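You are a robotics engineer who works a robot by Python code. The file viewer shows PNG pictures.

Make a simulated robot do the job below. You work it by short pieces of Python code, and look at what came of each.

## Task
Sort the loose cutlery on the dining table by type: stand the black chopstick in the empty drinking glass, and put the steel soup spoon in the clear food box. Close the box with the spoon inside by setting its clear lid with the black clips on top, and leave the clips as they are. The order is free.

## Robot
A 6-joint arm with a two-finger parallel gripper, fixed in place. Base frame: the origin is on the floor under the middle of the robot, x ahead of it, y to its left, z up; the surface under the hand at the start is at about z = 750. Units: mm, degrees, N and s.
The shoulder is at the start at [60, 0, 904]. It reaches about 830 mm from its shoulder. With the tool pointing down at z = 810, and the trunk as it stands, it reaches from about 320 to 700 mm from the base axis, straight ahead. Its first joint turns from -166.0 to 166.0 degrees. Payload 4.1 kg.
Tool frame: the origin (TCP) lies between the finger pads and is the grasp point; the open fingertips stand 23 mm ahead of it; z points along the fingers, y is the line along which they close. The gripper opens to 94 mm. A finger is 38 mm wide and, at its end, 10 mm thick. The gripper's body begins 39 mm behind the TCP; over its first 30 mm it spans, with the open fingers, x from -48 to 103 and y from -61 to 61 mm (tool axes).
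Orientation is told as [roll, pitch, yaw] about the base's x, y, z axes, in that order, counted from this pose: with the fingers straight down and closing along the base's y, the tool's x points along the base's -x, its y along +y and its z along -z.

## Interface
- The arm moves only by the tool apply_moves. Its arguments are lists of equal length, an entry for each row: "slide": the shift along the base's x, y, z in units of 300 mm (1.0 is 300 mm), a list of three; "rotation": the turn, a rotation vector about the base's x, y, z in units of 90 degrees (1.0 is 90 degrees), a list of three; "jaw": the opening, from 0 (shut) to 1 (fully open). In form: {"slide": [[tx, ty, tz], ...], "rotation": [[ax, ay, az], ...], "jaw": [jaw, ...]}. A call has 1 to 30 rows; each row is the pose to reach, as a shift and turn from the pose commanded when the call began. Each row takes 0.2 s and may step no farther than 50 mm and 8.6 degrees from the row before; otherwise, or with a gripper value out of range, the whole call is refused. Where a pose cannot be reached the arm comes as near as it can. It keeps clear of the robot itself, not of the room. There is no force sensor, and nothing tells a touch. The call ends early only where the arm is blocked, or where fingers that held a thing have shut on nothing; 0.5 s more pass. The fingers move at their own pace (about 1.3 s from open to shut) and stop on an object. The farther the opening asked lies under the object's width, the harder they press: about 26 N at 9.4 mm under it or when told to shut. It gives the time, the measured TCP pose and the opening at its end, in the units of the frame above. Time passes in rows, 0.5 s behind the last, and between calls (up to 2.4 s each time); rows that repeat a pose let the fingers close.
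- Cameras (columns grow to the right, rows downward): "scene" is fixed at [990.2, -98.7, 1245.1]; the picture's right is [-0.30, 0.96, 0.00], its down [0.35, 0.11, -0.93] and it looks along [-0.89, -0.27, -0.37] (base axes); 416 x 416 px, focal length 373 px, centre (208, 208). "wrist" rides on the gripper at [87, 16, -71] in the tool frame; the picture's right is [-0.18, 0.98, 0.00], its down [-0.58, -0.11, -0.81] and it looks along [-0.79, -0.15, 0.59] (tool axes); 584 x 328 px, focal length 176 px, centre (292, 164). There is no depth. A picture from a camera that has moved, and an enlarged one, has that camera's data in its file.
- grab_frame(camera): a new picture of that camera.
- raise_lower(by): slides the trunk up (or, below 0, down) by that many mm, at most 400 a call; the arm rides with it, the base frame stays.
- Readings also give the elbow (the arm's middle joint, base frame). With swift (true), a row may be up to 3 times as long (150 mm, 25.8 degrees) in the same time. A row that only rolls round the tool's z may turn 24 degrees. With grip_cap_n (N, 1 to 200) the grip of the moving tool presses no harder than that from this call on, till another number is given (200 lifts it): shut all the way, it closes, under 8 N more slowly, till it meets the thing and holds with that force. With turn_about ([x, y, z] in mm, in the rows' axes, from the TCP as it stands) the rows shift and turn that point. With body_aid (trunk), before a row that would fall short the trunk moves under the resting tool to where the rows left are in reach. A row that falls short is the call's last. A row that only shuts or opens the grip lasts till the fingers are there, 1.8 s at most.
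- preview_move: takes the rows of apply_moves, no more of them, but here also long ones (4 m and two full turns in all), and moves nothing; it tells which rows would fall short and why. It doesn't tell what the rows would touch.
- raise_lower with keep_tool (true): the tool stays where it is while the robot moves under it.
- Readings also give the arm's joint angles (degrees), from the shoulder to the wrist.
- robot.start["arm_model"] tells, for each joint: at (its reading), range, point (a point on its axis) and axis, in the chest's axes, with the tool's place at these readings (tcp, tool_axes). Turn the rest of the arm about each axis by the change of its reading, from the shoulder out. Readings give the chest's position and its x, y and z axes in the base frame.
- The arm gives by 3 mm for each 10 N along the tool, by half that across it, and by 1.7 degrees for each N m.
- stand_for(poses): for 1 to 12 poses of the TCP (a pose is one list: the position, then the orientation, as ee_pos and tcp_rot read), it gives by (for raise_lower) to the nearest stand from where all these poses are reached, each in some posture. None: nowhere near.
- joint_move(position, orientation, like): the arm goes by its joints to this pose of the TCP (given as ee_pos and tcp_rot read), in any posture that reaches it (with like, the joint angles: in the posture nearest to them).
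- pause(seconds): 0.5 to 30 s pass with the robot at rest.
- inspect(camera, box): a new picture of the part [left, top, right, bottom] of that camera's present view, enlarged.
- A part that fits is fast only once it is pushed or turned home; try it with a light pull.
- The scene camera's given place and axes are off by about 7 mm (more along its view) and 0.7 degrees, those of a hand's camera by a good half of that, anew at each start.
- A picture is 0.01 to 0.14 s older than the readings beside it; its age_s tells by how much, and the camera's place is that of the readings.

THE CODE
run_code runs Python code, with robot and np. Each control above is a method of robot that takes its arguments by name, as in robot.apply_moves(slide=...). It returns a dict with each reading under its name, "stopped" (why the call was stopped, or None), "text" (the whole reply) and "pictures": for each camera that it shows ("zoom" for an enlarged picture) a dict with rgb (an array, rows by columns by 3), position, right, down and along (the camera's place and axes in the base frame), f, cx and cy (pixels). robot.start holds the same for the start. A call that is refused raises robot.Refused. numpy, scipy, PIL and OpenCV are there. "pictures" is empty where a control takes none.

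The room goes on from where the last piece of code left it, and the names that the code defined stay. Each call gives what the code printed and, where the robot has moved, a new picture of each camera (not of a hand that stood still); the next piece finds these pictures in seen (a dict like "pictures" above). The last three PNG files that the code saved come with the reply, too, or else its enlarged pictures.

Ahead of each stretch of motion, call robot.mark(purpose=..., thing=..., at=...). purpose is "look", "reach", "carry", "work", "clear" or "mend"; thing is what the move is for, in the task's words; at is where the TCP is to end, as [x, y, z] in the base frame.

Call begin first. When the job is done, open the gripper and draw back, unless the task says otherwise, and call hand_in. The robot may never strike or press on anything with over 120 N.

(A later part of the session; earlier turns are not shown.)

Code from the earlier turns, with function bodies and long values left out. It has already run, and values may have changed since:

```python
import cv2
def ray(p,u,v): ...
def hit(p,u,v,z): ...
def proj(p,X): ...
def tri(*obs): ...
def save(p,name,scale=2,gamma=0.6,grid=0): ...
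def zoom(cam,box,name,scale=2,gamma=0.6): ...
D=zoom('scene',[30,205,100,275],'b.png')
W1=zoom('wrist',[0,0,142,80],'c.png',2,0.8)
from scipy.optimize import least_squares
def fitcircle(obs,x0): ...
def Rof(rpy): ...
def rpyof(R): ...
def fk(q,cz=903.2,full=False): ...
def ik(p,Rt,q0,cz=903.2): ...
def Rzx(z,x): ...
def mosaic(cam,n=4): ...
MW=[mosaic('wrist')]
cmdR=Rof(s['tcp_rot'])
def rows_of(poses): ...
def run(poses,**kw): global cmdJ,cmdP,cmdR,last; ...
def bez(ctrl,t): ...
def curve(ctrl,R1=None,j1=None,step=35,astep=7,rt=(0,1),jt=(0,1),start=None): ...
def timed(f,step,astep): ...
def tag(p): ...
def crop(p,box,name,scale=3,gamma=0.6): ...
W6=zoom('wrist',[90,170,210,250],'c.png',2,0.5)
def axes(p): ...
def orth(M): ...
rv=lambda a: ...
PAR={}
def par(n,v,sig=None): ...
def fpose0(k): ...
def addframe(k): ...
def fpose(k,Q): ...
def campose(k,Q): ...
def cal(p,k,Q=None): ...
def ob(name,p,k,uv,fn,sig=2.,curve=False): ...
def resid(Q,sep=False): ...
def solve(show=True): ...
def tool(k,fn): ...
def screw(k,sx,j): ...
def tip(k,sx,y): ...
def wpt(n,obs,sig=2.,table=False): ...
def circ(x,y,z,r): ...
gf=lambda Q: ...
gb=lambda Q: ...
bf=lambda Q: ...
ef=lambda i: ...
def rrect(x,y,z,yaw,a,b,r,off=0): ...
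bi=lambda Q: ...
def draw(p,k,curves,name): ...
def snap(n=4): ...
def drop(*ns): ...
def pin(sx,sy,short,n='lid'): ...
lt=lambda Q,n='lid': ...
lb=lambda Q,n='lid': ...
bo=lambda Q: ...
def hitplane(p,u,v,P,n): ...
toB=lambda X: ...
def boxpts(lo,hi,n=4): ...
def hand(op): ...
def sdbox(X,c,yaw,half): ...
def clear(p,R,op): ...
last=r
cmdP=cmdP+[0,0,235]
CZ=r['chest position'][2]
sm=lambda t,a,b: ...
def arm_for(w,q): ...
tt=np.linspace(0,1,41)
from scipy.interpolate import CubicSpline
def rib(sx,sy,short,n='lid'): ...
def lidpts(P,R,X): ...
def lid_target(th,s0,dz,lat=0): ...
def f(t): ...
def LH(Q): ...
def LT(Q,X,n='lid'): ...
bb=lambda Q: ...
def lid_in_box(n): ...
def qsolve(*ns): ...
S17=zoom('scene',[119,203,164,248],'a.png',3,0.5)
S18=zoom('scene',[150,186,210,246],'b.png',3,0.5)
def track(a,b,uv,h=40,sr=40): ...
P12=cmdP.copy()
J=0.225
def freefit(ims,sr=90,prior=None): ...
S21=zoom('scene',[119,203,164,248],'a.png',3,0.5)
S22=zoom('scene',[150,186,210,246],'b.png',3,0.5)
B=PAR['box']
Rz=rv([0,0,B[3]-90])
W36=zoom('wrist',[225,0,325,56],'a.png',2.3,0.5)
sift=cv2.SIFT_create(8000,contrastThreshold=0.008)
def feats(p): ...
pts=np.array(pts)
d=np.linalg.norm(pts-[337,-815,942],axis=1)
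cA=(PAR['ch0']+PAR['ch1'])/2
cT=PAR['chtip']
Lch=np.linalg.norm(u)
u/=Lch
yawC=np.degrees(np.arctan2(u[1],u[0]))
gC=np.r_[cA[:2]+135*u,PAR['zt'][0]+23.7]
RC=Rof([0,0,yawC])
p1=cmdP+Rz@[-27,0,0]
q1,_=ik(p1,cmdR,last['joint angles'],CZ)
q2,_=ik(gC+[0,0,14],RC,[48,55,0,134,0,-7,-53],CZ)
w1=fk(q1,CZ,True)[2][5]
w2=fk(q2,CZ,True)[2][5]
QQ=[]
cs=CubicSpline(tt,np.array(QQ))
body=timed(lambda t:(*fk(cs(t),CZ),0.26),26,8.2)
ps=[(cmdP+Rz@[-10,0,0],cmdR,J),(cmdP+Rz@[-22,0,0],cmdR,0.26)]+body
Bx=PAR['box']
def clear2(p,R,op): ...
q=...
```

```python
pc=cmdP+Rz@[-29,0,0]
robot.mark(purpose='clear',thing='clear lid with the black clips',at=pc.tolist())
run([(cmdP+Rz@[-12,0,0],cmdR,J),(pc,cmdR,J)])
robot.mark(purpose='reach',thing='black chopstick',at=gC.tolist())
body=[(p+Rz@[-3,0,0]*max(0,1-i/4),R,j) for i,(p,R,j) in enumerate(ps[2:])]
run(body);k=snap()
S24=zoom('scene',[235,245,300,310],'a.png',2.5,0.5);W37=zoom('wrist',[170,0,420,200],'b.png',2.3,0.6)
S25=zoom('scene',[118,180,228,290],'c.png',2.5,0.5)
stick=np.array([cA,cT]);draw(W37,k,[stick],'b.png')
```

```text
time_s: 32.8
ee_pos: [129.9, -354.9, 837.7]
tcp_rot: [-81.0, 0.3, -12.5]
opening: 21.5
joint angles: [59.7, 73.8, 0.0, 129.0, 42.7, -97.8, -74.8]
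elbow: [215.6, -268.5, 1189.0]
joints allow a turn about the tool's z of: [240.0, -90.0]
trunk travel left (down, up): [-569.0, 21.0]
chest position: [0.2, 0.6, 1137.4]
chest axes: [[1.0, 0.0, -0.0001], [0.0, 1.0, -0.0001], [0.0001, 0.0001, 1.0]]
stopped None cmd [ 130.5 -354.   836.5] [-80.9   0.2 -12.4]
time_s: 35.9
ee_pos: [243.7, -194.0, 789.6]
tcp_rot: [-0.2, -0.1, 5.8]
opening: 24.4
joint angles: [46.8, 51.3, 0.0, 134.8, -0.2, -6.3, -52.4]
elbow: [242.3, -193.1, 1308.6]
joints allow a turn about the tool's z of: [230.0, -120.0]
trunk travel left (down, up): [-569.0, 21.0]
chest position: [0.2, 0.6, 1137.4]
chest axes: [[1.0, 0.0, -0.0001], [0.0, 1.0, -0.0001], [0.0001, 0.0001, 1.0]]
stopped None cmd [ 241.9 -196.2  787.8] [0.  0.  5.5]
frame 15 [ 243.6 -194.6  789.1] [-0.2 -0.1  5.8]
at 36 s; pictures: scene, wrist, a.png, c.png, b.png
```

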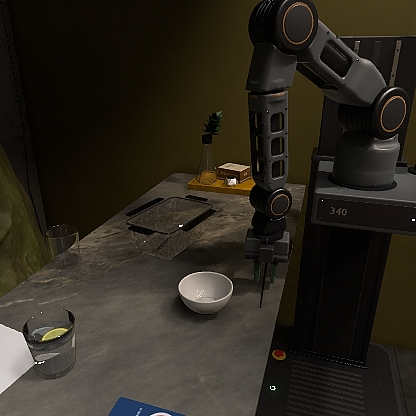

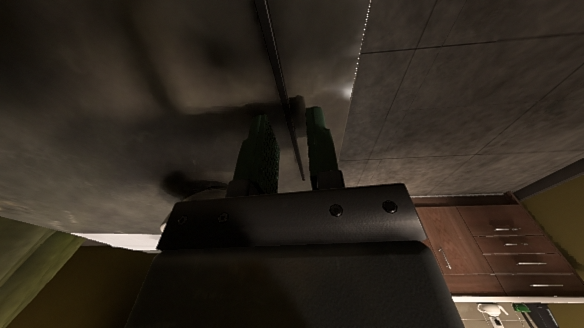

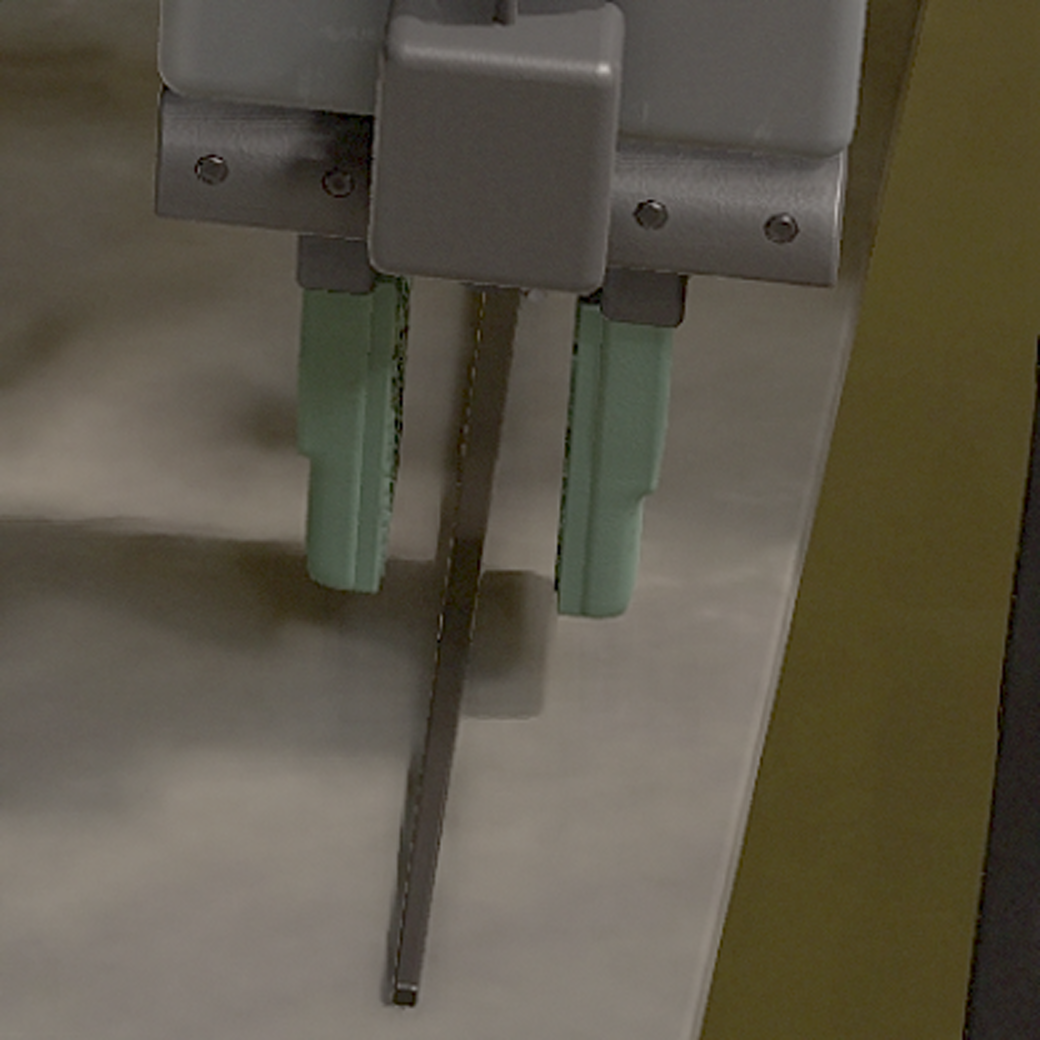

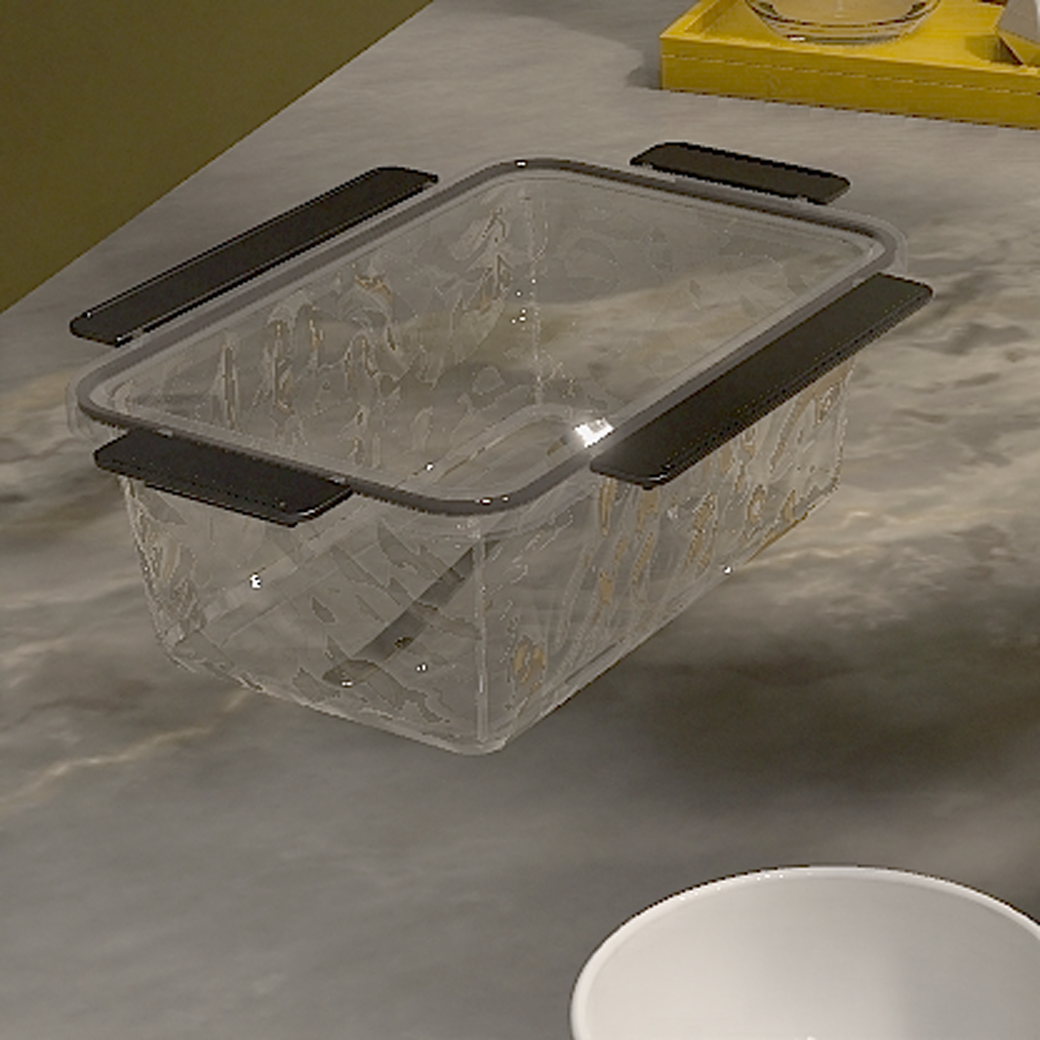

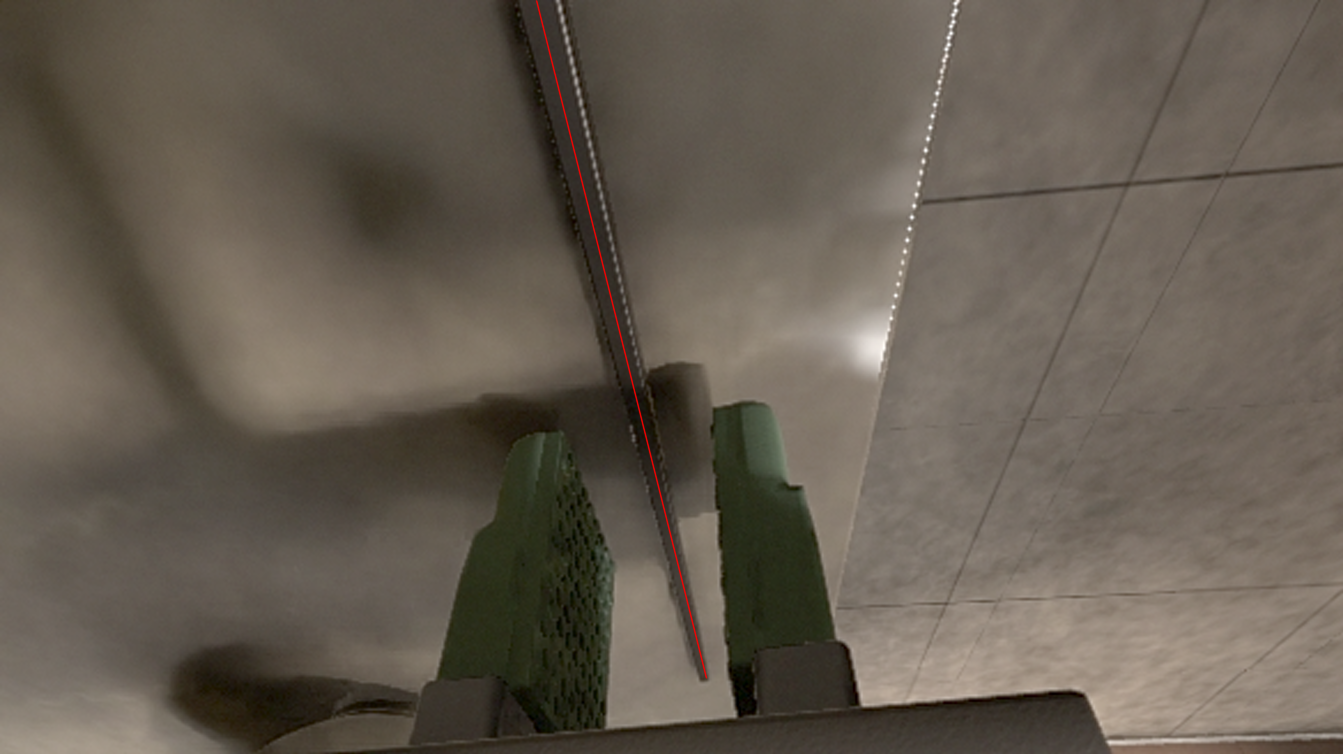

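```python
for j,uv in enumerate([(211,169),(338,182),(650,214),(781,228)]):ob('scr',S24,'s',uv,screw(15,-1,j))
for y,uv in [(-12.2,(378,592)),(12.2,(558,613))]:ob('tip',S24,'s',uv,tip(15,-1,y),3)
ob('chtip',S24,'s',(405,988),lambda Q:Q['chtip'],3);ob('chtip',W37,15,(705,681),lambda Q:Q['chtip'],2)
qsolve('zt','f15','chtip','tip','glass')
P,R=fpose(15,PAR);off=P-cmdP;print(P,off)
gC[2]=PAR['zt'][0]+23.7
T=gC-off;T[:2]+=u*(off[:2]@u)
run(curve([T],step=9));k=snap()
S26=zoom('scene',[235,250,300,315],'a.png',2.5,0.5);W38=zoom('wrist',[230,80,360,190],'b.png',2.3,0.5)
```

```text
tip [17.82 22.63] +- [0.28 0.3 ]
zt [750.04] +- [0.43]
glass [ 299.11 -705.85  841.57   40.01] +- [0.75 0.78 0.52 0.26]
chtip [ 336.05 -187.44  752.53] +- [0.89 0.56 0.66]
f15 [-0.25 -0.31  0.19  0.04  0.    0.01] +- [0.5  0.35 0.38 0.1  0.1  0.1 ]
[ 243.3 -194.9  789.3] [1.4 1.3 1.5]
time_s: 36.9
ee_pos: [242.5, -197.0, 774.2]
tcp_rot: [-0.2, -0.2, 5.8]
opening: 24.4
joint angles: [47.1, 54.6, 0.0, 133.0, -0.2, -7.9, -52.7]
elbow: [245.9, -202.1, 1288.6]
joints allow a turn about the tool's z of: [230.0, -120.0]
trunk travel left (down, up): [-569.0, 21.0]
chest position: [0.1, 0.5, 1137.4]
chest axes: [[1.0, 0.0, 0.0], [0.0, 1.0, 0.0], [0.0, 0.0, 1.0]]
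stopped None cmd [ 242.  -197.4  772.2] [0.  0.  5.5]
frame 16 [ 241.9 -196.7  774. ] [-0.2 -0.2  5.8]
at 37 s; pictures: scene, wrist, a.png, b.png
```

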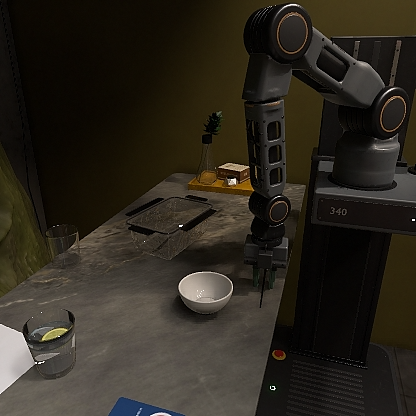

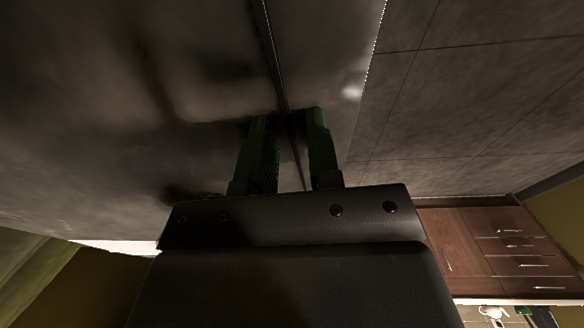

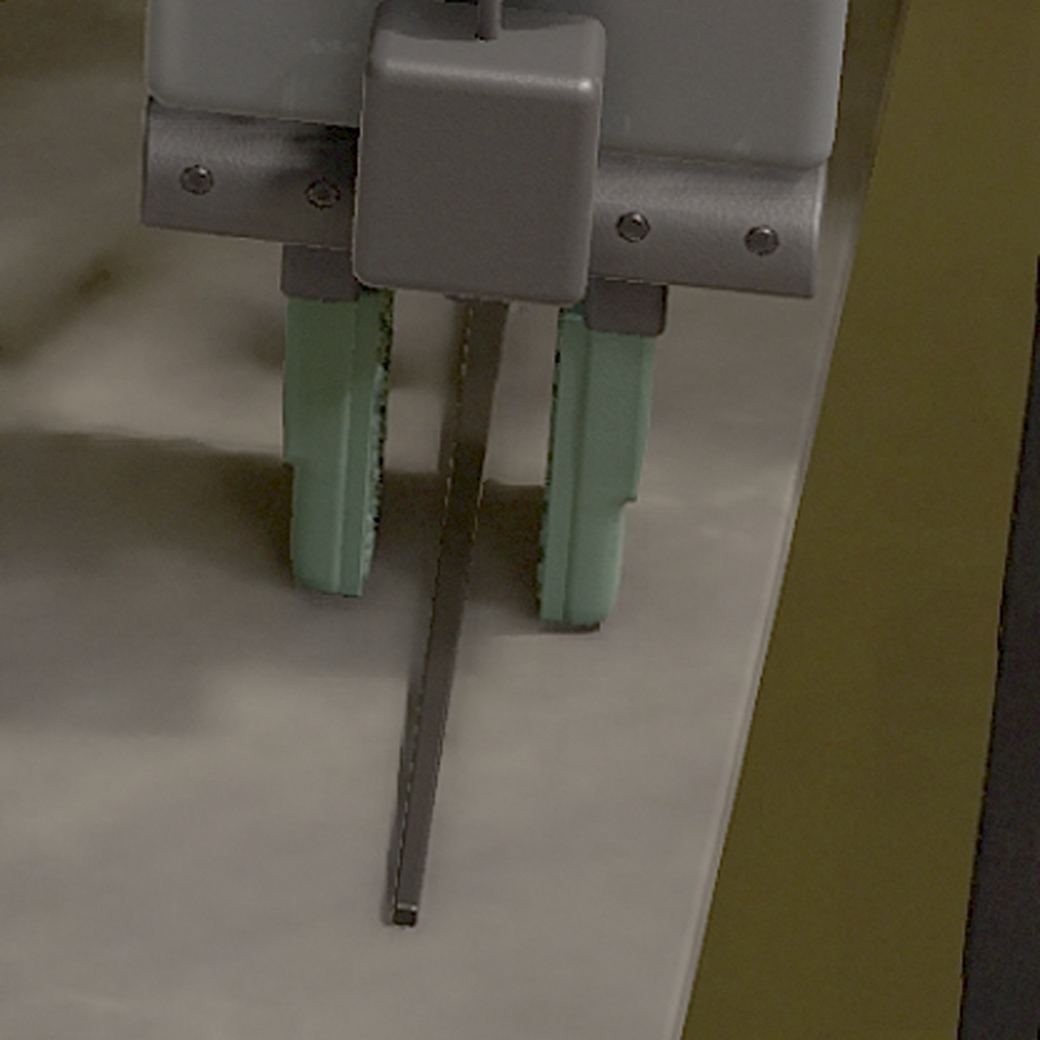

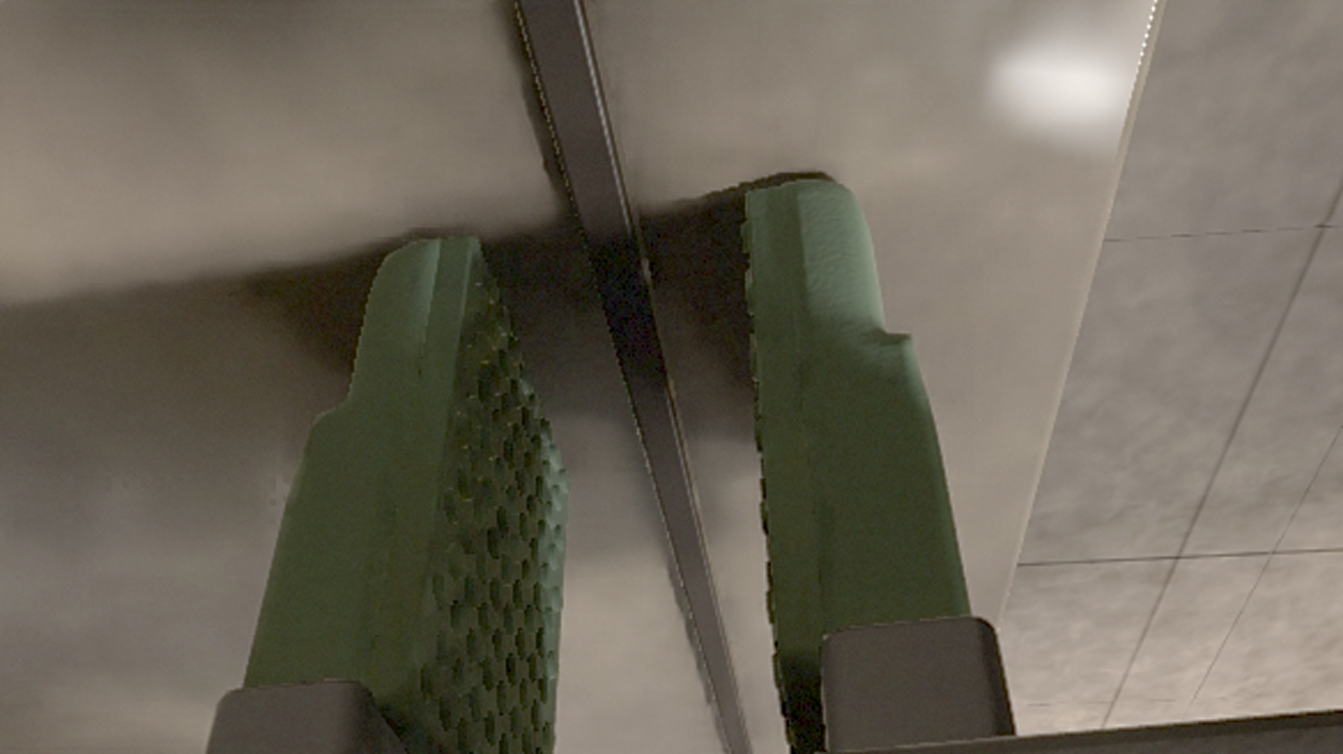

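```python
r=run([(cmdP,cmdR,0.0)]);k=snap()
W39=zoom('wrist',[170,0,420,200],'a.png',2.3,0.6)
Gc=PAR['glass'][:2]
def ff(x):return [np.hypot(*(hit(cal(p,kk),*uv,x[0])[:2]-Gc))-x[1] for p,kk,pts in [(D,'s',[(450,565),(380,715),(272,672),(585,615),(520,685),(330,598)]),(W1,0,[(458,60),(560,245),(790,349),(835,270),(740,145)]),(W6,1,[(690,296),(570,278),(620,195)])] for uv in pts]
o=least_squares(ff,[765,32]);print('floor',o.x,o.fun);zf,rf=o.x
P,R=fpose(k,PAR);eT=R.T@(np.r_[cA[:2],753.1]-P);eT[1]=0;tT=R.T@(np.r_[cT[:2],751.5]-P);tT[1]=0;print(eT,tT)
dG=np.r_[Gc-[60,0],0];dG/=np.linalg.norm(dG)
def gpose(al,rad,z):
    a=np.radians(al);R=Rzx(np.cos(a)*dG-[0,0,np.sin(a)],-np.sin(a)*dG-[0,0,np.cos(a)]);return np.r_[Gc,z]+rad*dG-R@eT,R
pG,RG=gpose(20,2,862);qa,_=ik(cmdP,cmdR,last['joint angles'],CZ);qb,_=ik(pG,RG,[71,75,0,50,0,-15,0],CZ);print(qa,qb,ik(*gpose(28,-22,zf+3),qb,CZ))
wa=fk(qa,CZ,True)[2][5];wb=fk(qb,CZ,True)[2][5];QQ=[]
for t in tt:
    q=qa+(qb-qa)*sm(t,.12,.85);q[[0,1,3]]=arm_for(bez([wa,wa+[0,0,190],wb+[-20,70,70],wb],t),q)
    pit=(qa[1]+qa[3]+qa[5])+((qb[1]+qb[3]+qb[5])-(qa[1]+qa[3]+qa[5]))*sm(t,.03,.95);q[5]=pit-q[1]-q[3];QQ.append(q)
cs=CubicSpline(tt,np.array(QQ));ps=timed(lambda t:(*fk(cs(t),CZ),0.0),40,7);q=qa
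ST=np.linspace(eT,tT,20)
def sclear(p,R):
    X=ST@R.T+p;return np.array([X[:,2].min()-750,sdbox(X,[Bx[0],Bx[1],797],Bx[3],[147,107,47]).min(),sdbox(X,[369.5,-300,778],0,[57,57,28]).min(),sdbox(X,[299,-705.5,796],19,[40,40,46]).min()])
for p,R,j in ps+[(*gpose(28,-22,zf+3),0)]:
    q,_=ik(p,R,q,CZ);print(p,clear2(p,R,24).round(),sclear(p,R).round(),q)
print(robot.preview_move(**rows_of(ps+[(*gpose(28,-22,zf+3),0)]))['text'])
```

```text
time_s: 37.9
ee_pos: [242.5, -197.0, 774.2]
tcp_rot: [-0.2, -0.2, 5.8]
opening: 3.7
joint angles: [47.1, 54.6, 0.0, 133.0, -0.2, -7.9, -52.7]
elbow: [245.9, -202.1, 1288.6]
joints allow a turn about the tool's z of: [230.0, -120.0]
trunk travel left (down, up): [-569.0, 21.0]
chest position: [0.1, 0.5, 1137.4]
chest axes: [[1.0, 0.0, 0.0], [0.0, 1.0, 0.0], [0.0, 0.0, 1.0]]
stopped None cmd [ 242.  -197.4  772.2] [0.  0.  5.5]
frame 17 [ 241.9 -196.7  774. ] [-0.2 -0.2  5.8]
floor [761.6  32.8] [ 0.8 -0.2 -0.5 -0.2  0.6  0.6 -2.   1.3 -0.9 -0.5 -4.1 -0.7  1.8  3.9]
[135.    0.   20.5] [-94.2   0.   22.8]
[ 47.1  54.8   0.  132.6  -0.   -7.4 -52.6] [ 71.2  70.    0.   53.1   0.3 -13.1  -0.3] (array([71.2, 83.3,  0. , 41.4,  0.6, -6.6, -0.5]), np.float64(5.222492129205843e-12))
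[ 242.  -198.1  787.6] [ 15. 156.  44. 415.] [ 15. 168.  52. 462.] [ 47.2  51.5   0.  134.3   0.   -5.8 -52.6]
[ 243.4 -205.7  817.1] [ 44. 150.  51. 408.] [ 45. 162.  43. 454.] [ 48.1  45.2   0.  136.5   0.   -2.4 -52.6]
[ 248.9 -227.2  848.2] [ 73. 138.  48. 390.] [ 72. 147.  28. 429.] [ 50.1  38.8   0.  137.1   0.    0.4 -52.2]
[ 256.1 -256.   871.9] [ 95. 128.  55. 366.] [ 90. 130.  49. 393.] [ 52.4  34.7   0.  135.9   0.    1.6 -49.9]
[ 262.6 -285.3  889.3] [111. 104.  65. 344.] [100. 113.  68. 358.] [ 54.5  32.5   0.  133.9   0.    1.6 -46.7]
[ 268.4 -314.1  903.5] [123.  84.  77. 316.] [106.  97.  83. 324.] [ 56.3  31.5   0.  131.4   0.1   0.9 -43.2]
[ 273.5 -343.   916. ] [134.  70.  88. 289.] [111.  80.  96. 292.] [ 58.   31.2   0.  128.7   0.1  -0.2 -39.6]
[ 278.  -372.1  927.6] [145.  65.  96. 262.] [114.  63. 107. 264.] [ 59.5  31.4   0.  125.7   0.1  -1.6 -35.8]
[ 282.1 -401.4  938.7] [155.  69. 107. 238.] [116.  45. 120. 240.] [ 60.9  32.1   0.  122.5   0.1  -3.3 -31.9]
[ 285.6 -431.1  949.5] [165.  76. 127. 216.] [117.  30. 130. 220.] [ 62.3  33.1   0.  119.    0.1  -5.1 -27.9]
[ 288.8 -461.2  960.1] [176.  90. 152. 197.] [119.  25. 136. 203.] [ 63.5  34.6   0.  115.3   0.2  -7.1 -23.8]
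[ 291.5 -491.8  970.6] [187. 101. 159. 182.] [121.  27. 141. 188.] [ 64.7  36.3   0.  111.2   0.2  -9.1 -19.7]
[ 293.8 -522.9  980.9] [193.  99. 161. 169.] [123.  29. 154. 172.] [ 65.8  38.5   0.  106.6   0.2 -11.2 -15.6]
[ 295.8 -554.9  991.1] [194. 100. 171. 154.] [126.  32. 175. 153.] [ 66.9  41.1   0.  101.5   0.2 -13.3 -11.5]
[ 297.6 -588.4 1000.9] [195. 103. 189. 144.] [129.  40. 204. 127.] [ 67.9  44.3   0.   95.6   0.3 -15.4  -7.5]
[ 299.3 -624.6 1009.9] [196. 105. 209. 142.] [133.  58. 241.  94.] [ 68.9  48.4   0.   88.4   0.3 -17.2  -3.7]
[ 301.1 -662.5 1015.9] [194. 107. 233. 143.] [135.  77. 283.  57.] [ 69.9  53.7   0.   79.4   0.3 -18.3  -0.9]
[ 303.6 -700.6 1014.3] [187. 106. 259. 111.] [131.  95. 325.  39.] [ 70.7  60.7   0.   67.8   0.3 -17.6  -0.3]
[ 306.3 -723.7 1004.1] [175. 101. 274.  89.] [120. 109. 347.  28.] [ 71.1  66.7   0.   58.3   0.3 -15.   -0.3]
[ 308.4 -733.3  995.9] [167.  97. 273.  78.] [112. 116. 355.  20.] [ 71.2  70.    0.   53.1   0.3 -13.1  -0.3]
[ 306.6 -727.9  893.5] [ 78.  42. 218.  24.] [ 15.  93. 329. -36.] [71.2 83.3  0.  41.4  0.6 -6.6 -0.5]
every row is in reach
at 38 s; pictures: scene, wrist, a.png
```

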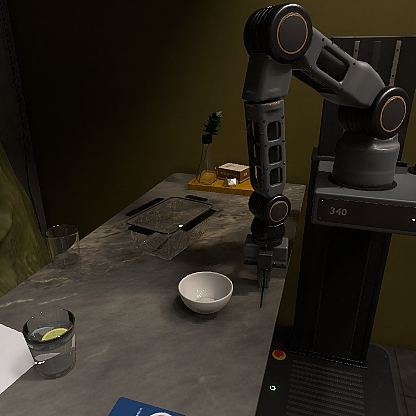

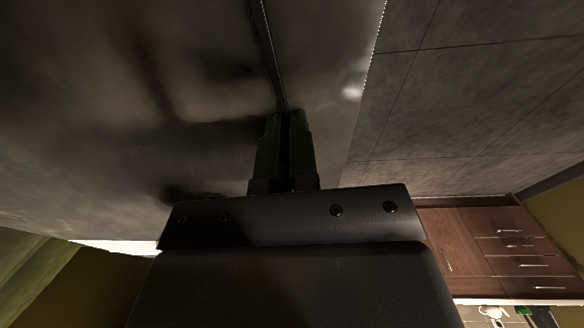

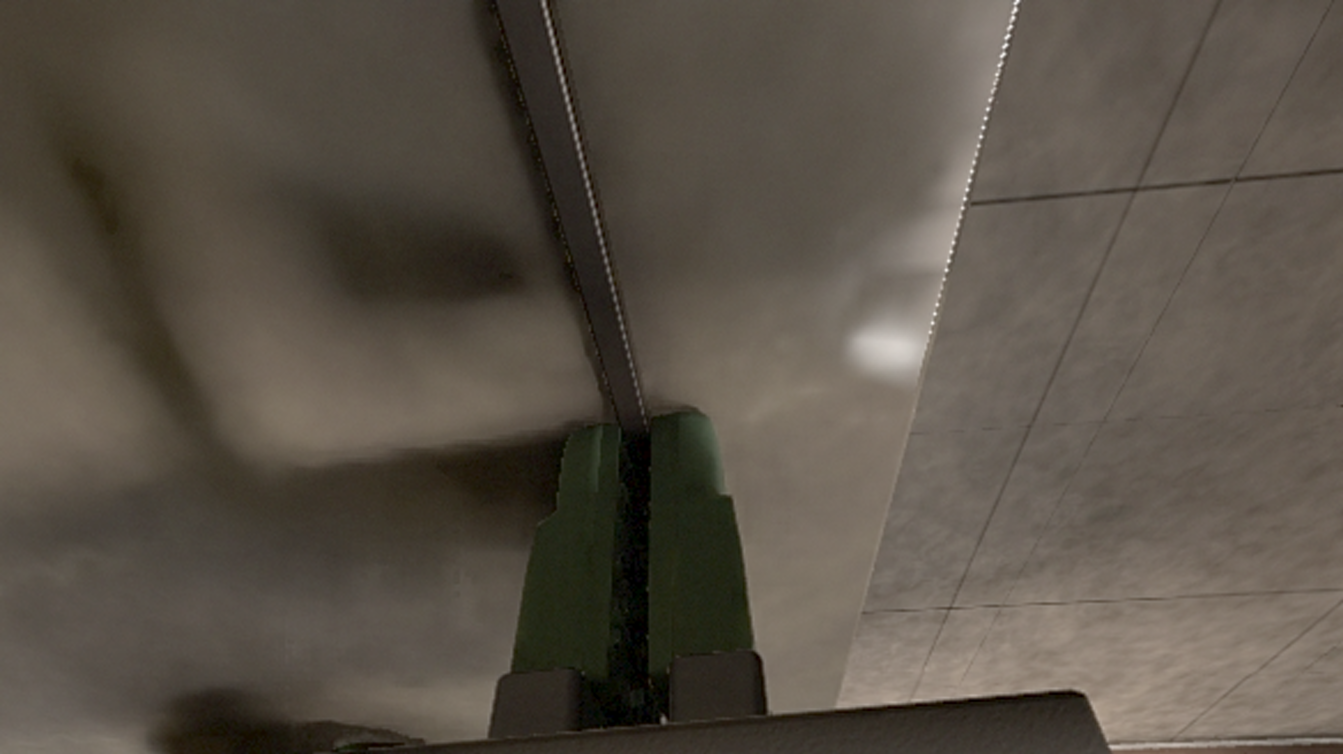

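```python
QQ=[]
for t in tt:
    q=qa+(qb-qa)*sm(t,.12,.85);q[[0,1,3]]=arm_for(bez([wa,wa+[0,0,225],wb+[-15,70,85],wb],t),q)
    pit=(qa[1]+qa[3]+qa[5])+((qb[1]+qb[3]+qb[5])-(qa[1]+qa[3]+qa[5]))*sm(t,.03,.95);j6=pit-q[1]-q[3]
    q[5]=min(j6,-6.0);QQ.append(q)
cs=CubicSpline(tt,np.array(QQ));ps=timed(lambda t:(*fk(cs(t),CZ),0.0),40,7);q=qa
cl=np.array([np.r_[clear2(p,R,5),sclear(p,R)] for p,R,j in ps]);print(len(ps),cl.min(0),cl[:3].round())
pv=robot.preview_move(**rows_of(ps))['text'];print(pv)
if cl.min()>10 and 'every row' in pv:
    robot.mark(purpose='carry',thing='black chopstick',at=gpose(28,-22,zf+3)[0].tolist())
    run(ps);k=snap()
    S27=zoom('scene',[0,110,165,275],'a.png',3,0.5);W40=zoom('wrist',[170,0,420,200],'b.png',2.3,0.6)
    P,R=fpose(k,PAR);draw(S27,'s',[ST@R.T+P,gf(PAR),circ(*Gc,zf,rf)],'c.png')
```

```text
20 [14.4 88.2 37.2 78.3 14.9 44.1 26.2 20. ] [[ 14. 156.  44. 415.  15. 167.  51. 462.]
 [ 41. 148.  47. 405.  39. 158.  37. 448.]
 [ 70. 139.  37. 389.  63. 141.  26. 425.]]
every row is in reach
time_s: 42.4
ee_pos: [308.6, -734.0, 998.2]
tcp_rot: [-0.3, -69.9, -70.8]
opening: 3.7
joint angles: [71.2, 69.9, 0.0, 53.0, -0.1, -12.9, 0.0]
elbow: [158.1, -291.1, 1211.7]
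joints allow a turn about the tool's z of: [170.0, -170.0]
trunk travel left (down, up): [-569.0, 21.0]
chest position: [0.0, 0.5, 1137.4]
chest axes: [[1.0, 0.0, 0.0], [0.0, 1.0, 0.0], [0.0, 0.0, 1.0]]
stopped None cmd [ 308.4 -733.3  995.9] [  0.  -70.  -71.3]
frame 18 [ 310.1 -733.7  998.1] [ -0.4 -70.  -70.8]
at 42 s; pictures: scene, wrist, a.png, b.png, c.png
```

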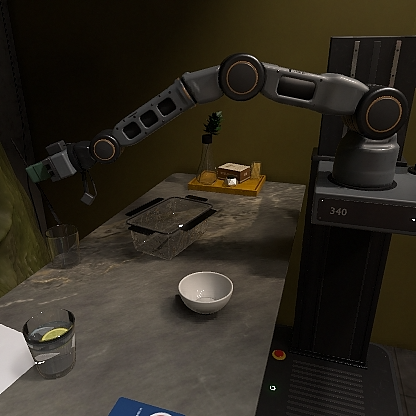

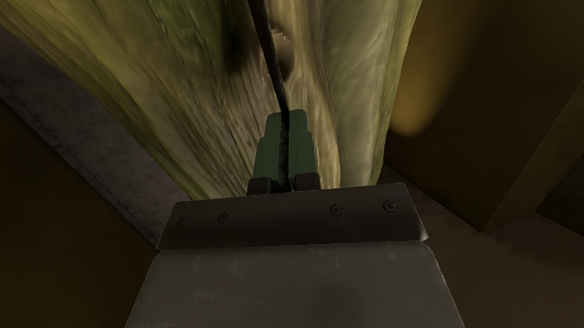

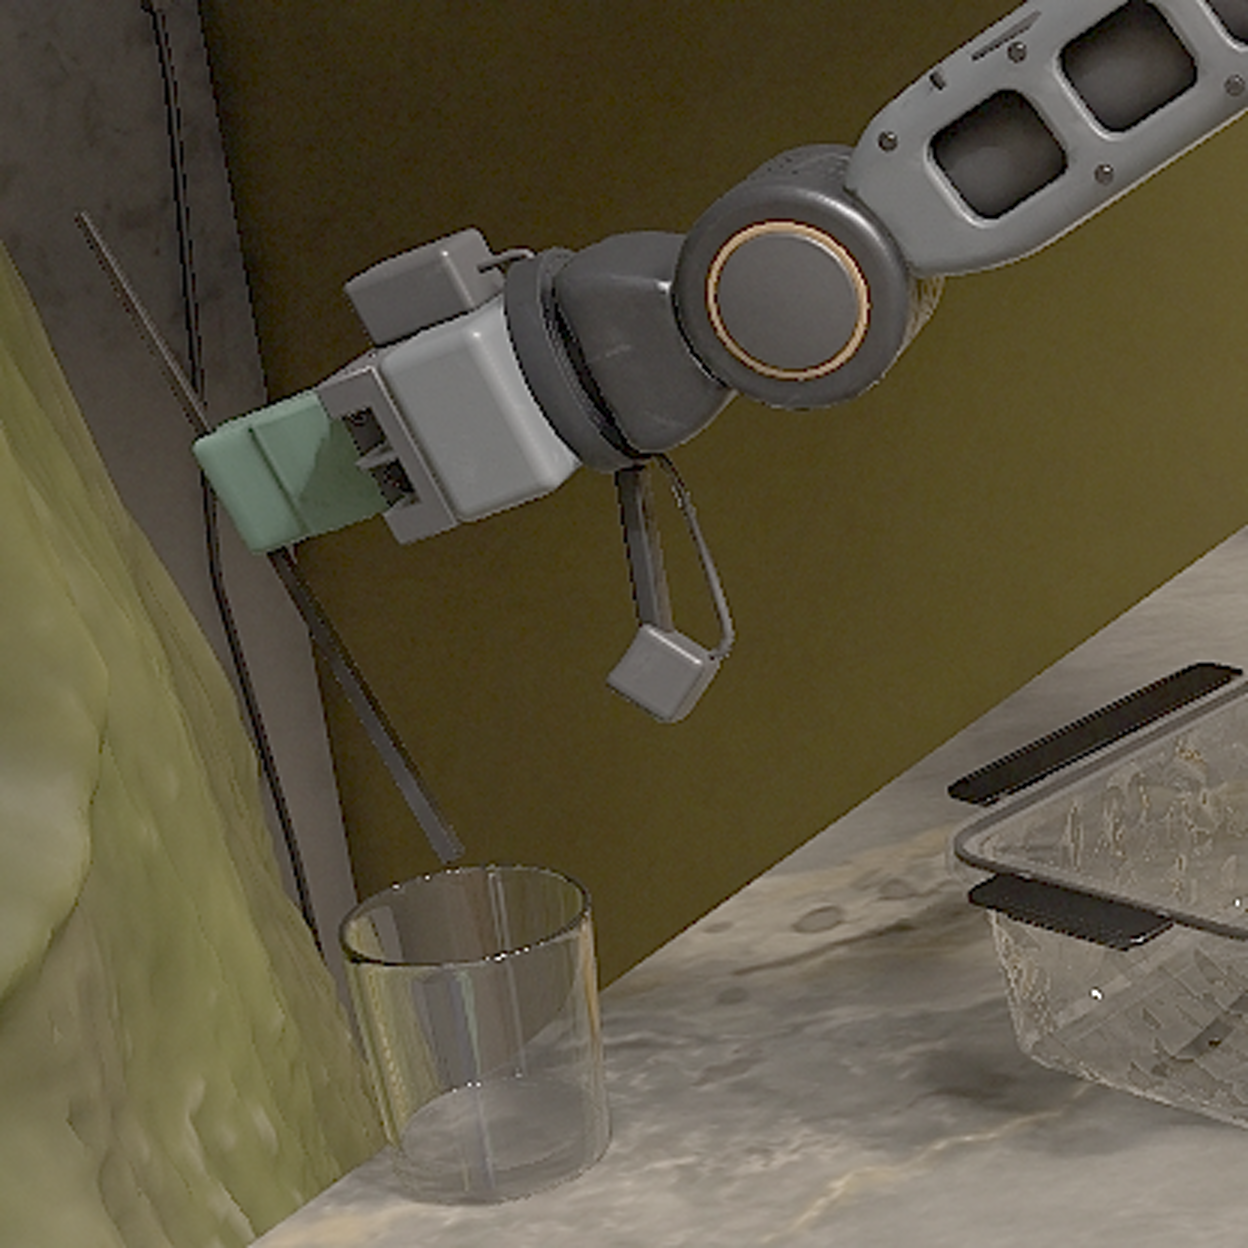

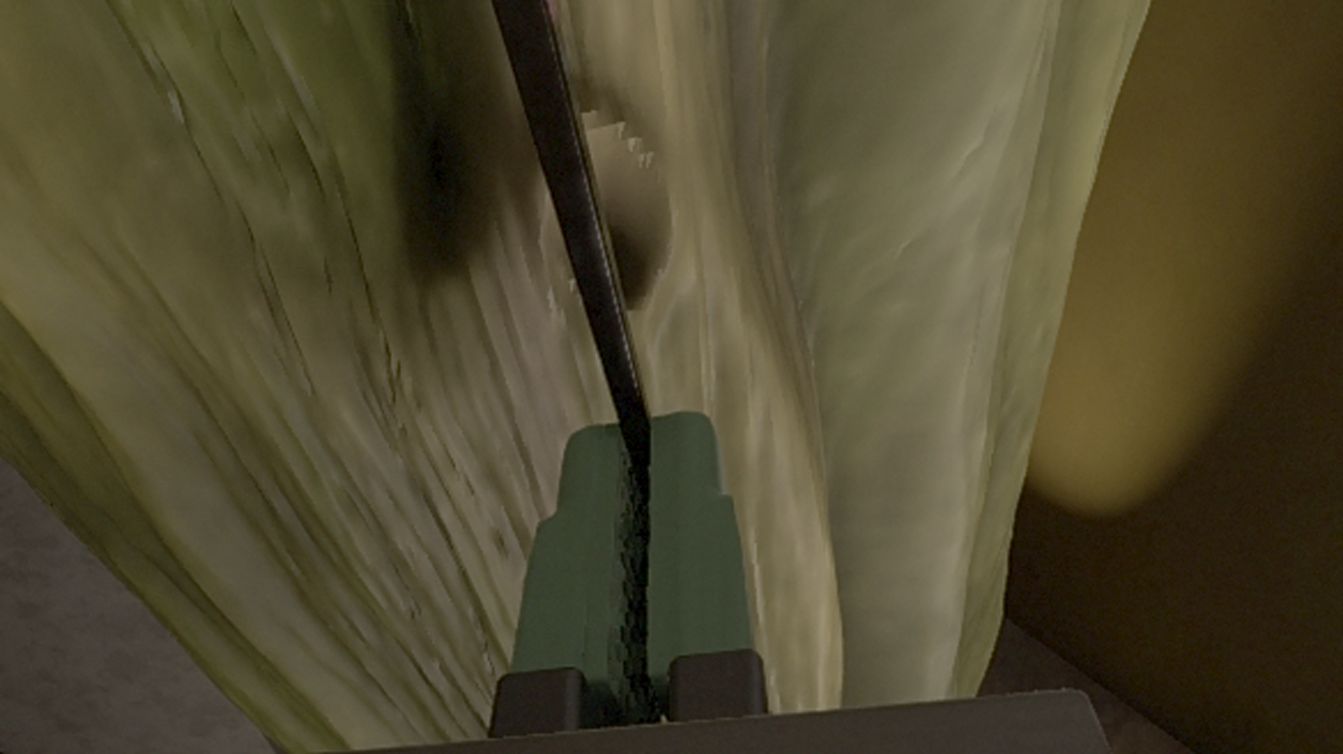

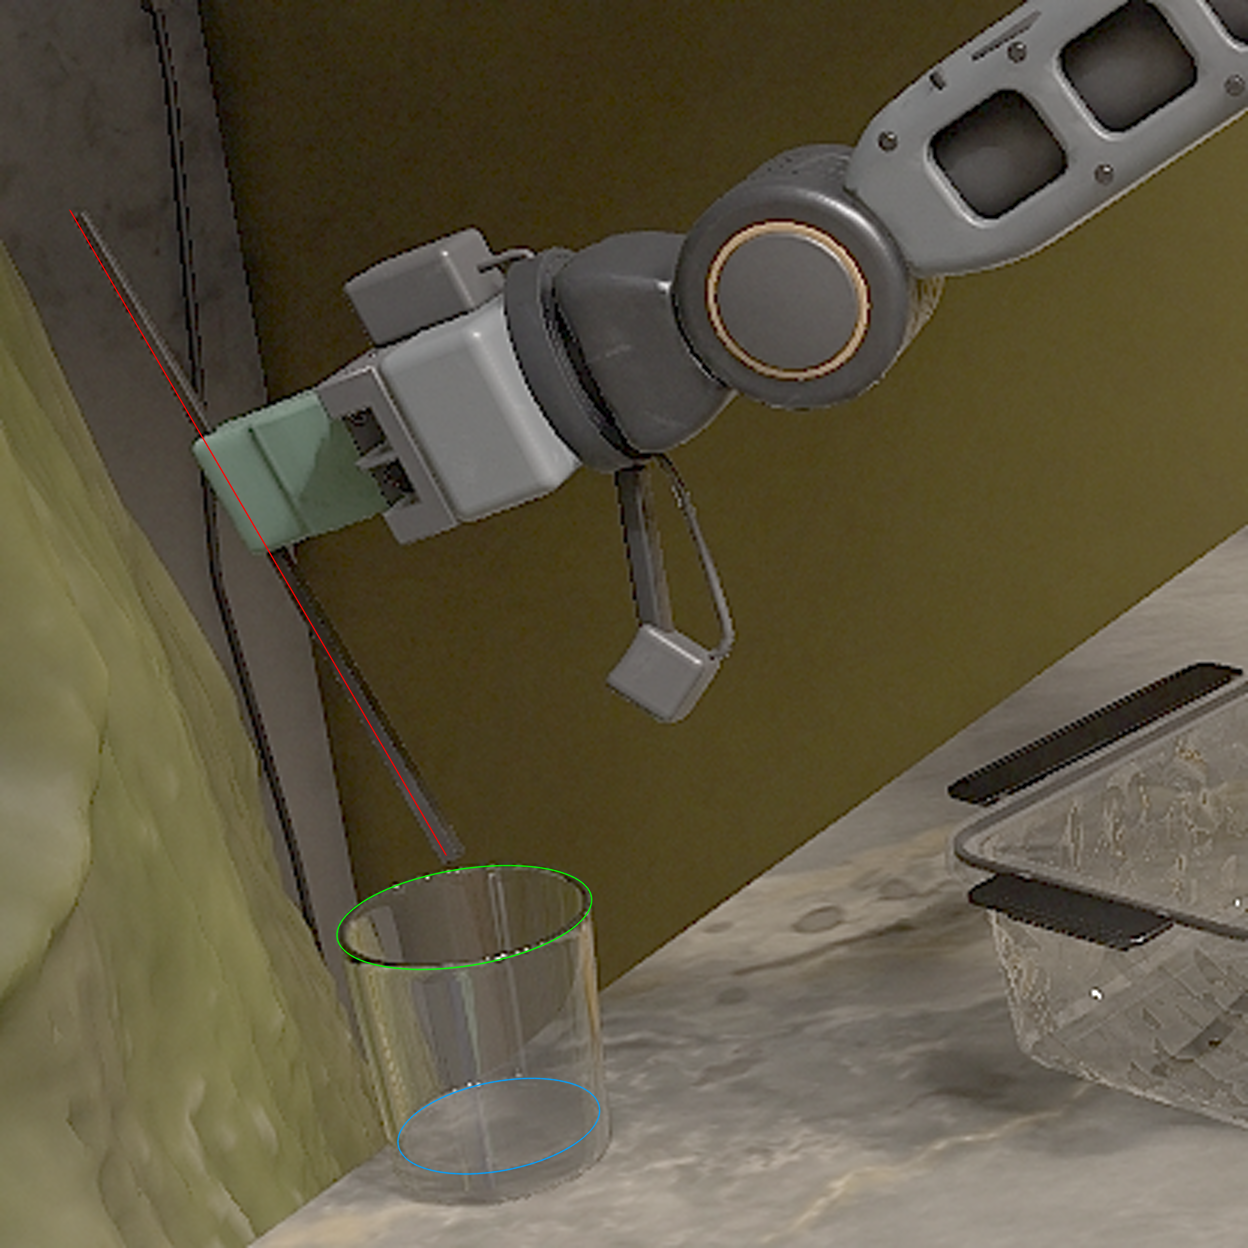

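```python
ps=timed(lambda t:(*gpose(20+9*t,2-26*t,862+(zf+1.0-862)*t),0.0),24,4)
pv=robot.preview_move(**rows_of(ps))['text'];print(len(ps),pv,ik(*ps[-1][:2],last['joint angles'],CZ),clear2(*ps[-1][:2],30))
if 'every row' in pv:
    robot.mark(purpose='carry',thing='black chopstick',at=ps[-1][0].tolist())
    run(ps);k=snap()
    S28=zoom('scene',[5,160,125,280],'a.png',3,0.5)
    P,R=fpose(k,PAR);E=P+R@eT;print(E,(E-np.r_[Gc,zf])@dG,E[2]-zf)
```

```text
7 every row is in reach (array([71.2, 83.9,  0. , 40.1,  0.7, -5. , -0.7]), np.float64(3.6577753130639445e-11)) [ 77.   42.  219.9  20.9]
time_s: 44.2
ee_pos: [305.8, -727.1, 893.4]
tcp_rot: [0.4, -61.0, -71.6]
opening: 3.7
joint angles: [71.3, 83.5, 0.0, 40.5, -2.2, -5.0, 2.2]
elbow: [161.2, -298.5, 1136.0]
joints allow a turn about the tool's z of: [180.0, -180.0]
trunk travel left (down, up): [-569.0, 21.0]
chest position: [0.1, 0.4, 1137.4]
chest axes: [[1.0, 0.0, 0.0], [0.0, 1.0, 0.0001], [0.0, -0.0001, 1.0]]
stopped None cmd [ 306.7 -728.2  890.6] [  0.  -61.  -71.3]
frame 19 [ 306.6 -727.8  892.4] [  0.3 -61.  -71.5]
[ 291.5 -682.6  764.4] -24.477824248127373 2.8170284208124485
at 44 s; pictures: scene, wrist, a.png
```

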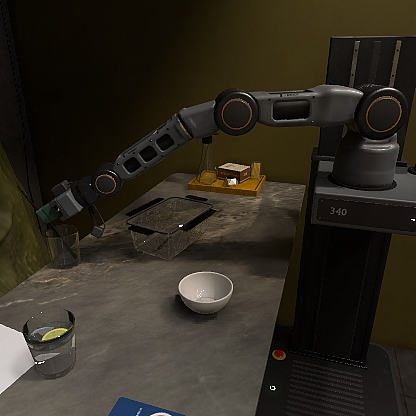

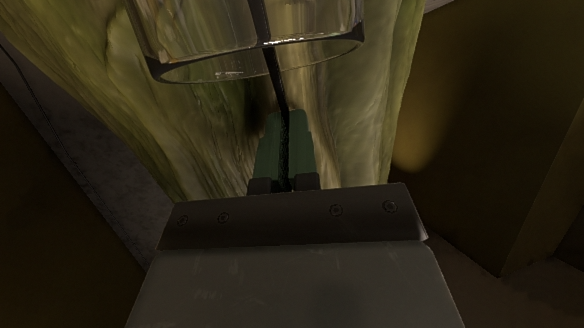

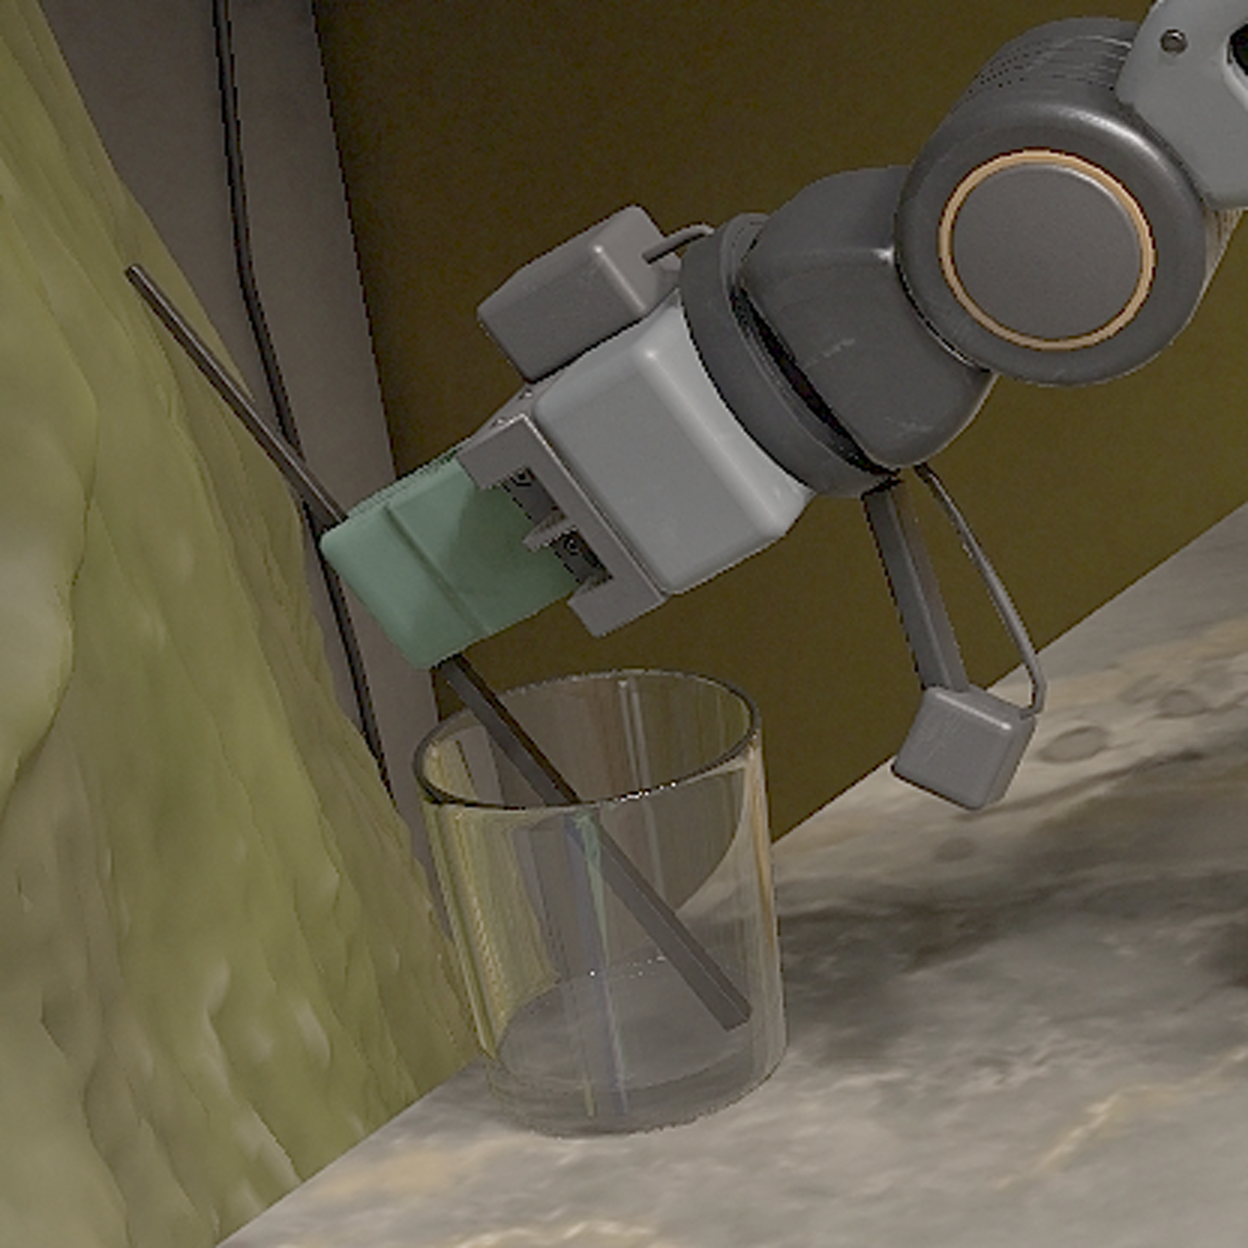

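```python
pE=cmdP-130*dG+[0,0,135]
robot.mark(purpose='clear',thing='black chopstick',at=pE.tolist())
run([(cmdP,cmdR,0.4)])
S29=zoom('scene',[0,160,120,280],'a.png',2.5,0.5)
ps=curve([cmdP-40*dG+[0,0,70],pE],None,1.0,step=32,jt=(.1,.8))
cl=np.array([clear2(p,R,94) for p,R,j in ps]);print(cl.min(0),[ik(p,R,last['joint angles'],CZ)[0][5].round() for p,R,j in ps])
if cl.min()>10: run(ps)
k=snap()
S30=zoom('scene',[0,160,120,280],'b.png',2.5,0.5)
S31=zoom('scene',[0,90,326,416],'c.png',3,0.55)
```

```text
time_s: 45.1
ee_pos: [305.8, -727.3, 893.3]
tcp_rot: [0.4, -61.0, -71.6]
opening: 37.8
joint angles: [71.3, 83.6, 0.0, 40.4, -2.2, -4.9, 2.3]
elbow: [161.2, -298.5, 1136.0]
joints allow a turn about the tool's z of: [180.0, -180.0]
trunk travel left (down, up): [-569.0, 21.0]
chest position: [0.1, 0.4, 1137.4]
chest axes: [[1.0, 0.0, 0.0], [0.0, 1.0, 0.0001], [0.0, -0.0001, 1.0]]
stopped None cmd [ 306.7 -728.2  890.6] [  0.  -61.  -71.3]
[ 87.5  39.7 211.2  32.1] [np.float64(-7.0), np.float64(-10.0), np.float64(-13.0), np.float64(-15.0), np.float64(-17.0), np.float64(-19.0), np.float64(-20.0), np.float64(-20.0)]
time_s: 47.1
ee_pos: [264.7, -605.8, 1026.6]
tcp_rot: [0.3, -61.0, -71.4]
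opening: 93.7
joint angles: [71.4, 42.2, 0.0, 96.9, -1.0, -20.0, 0.9]
elbow: [133.8, -224.3, 1347.6]
joints allow a turn about the tool's z of: [170.0, -170.0]
trunk travel left (down, up): [-569.0, 21.0]
chest position: [0.0, 0.5, 1137.4]
chest axes: [[1.0, 0.0, 0.0], [0.0, 1.0, 0.0], [0.0, 0.0, 1.0]]
stopped None cmd [ 265.  -605.  1025.6] [  0.  -61.  -71.3]
frame 20 [ 264.8 -606.9 1027.5] [  0.1 -60.9 -71.3]
at 47 s; pictures: scene, wrist, a.png, b.png, c.png
```

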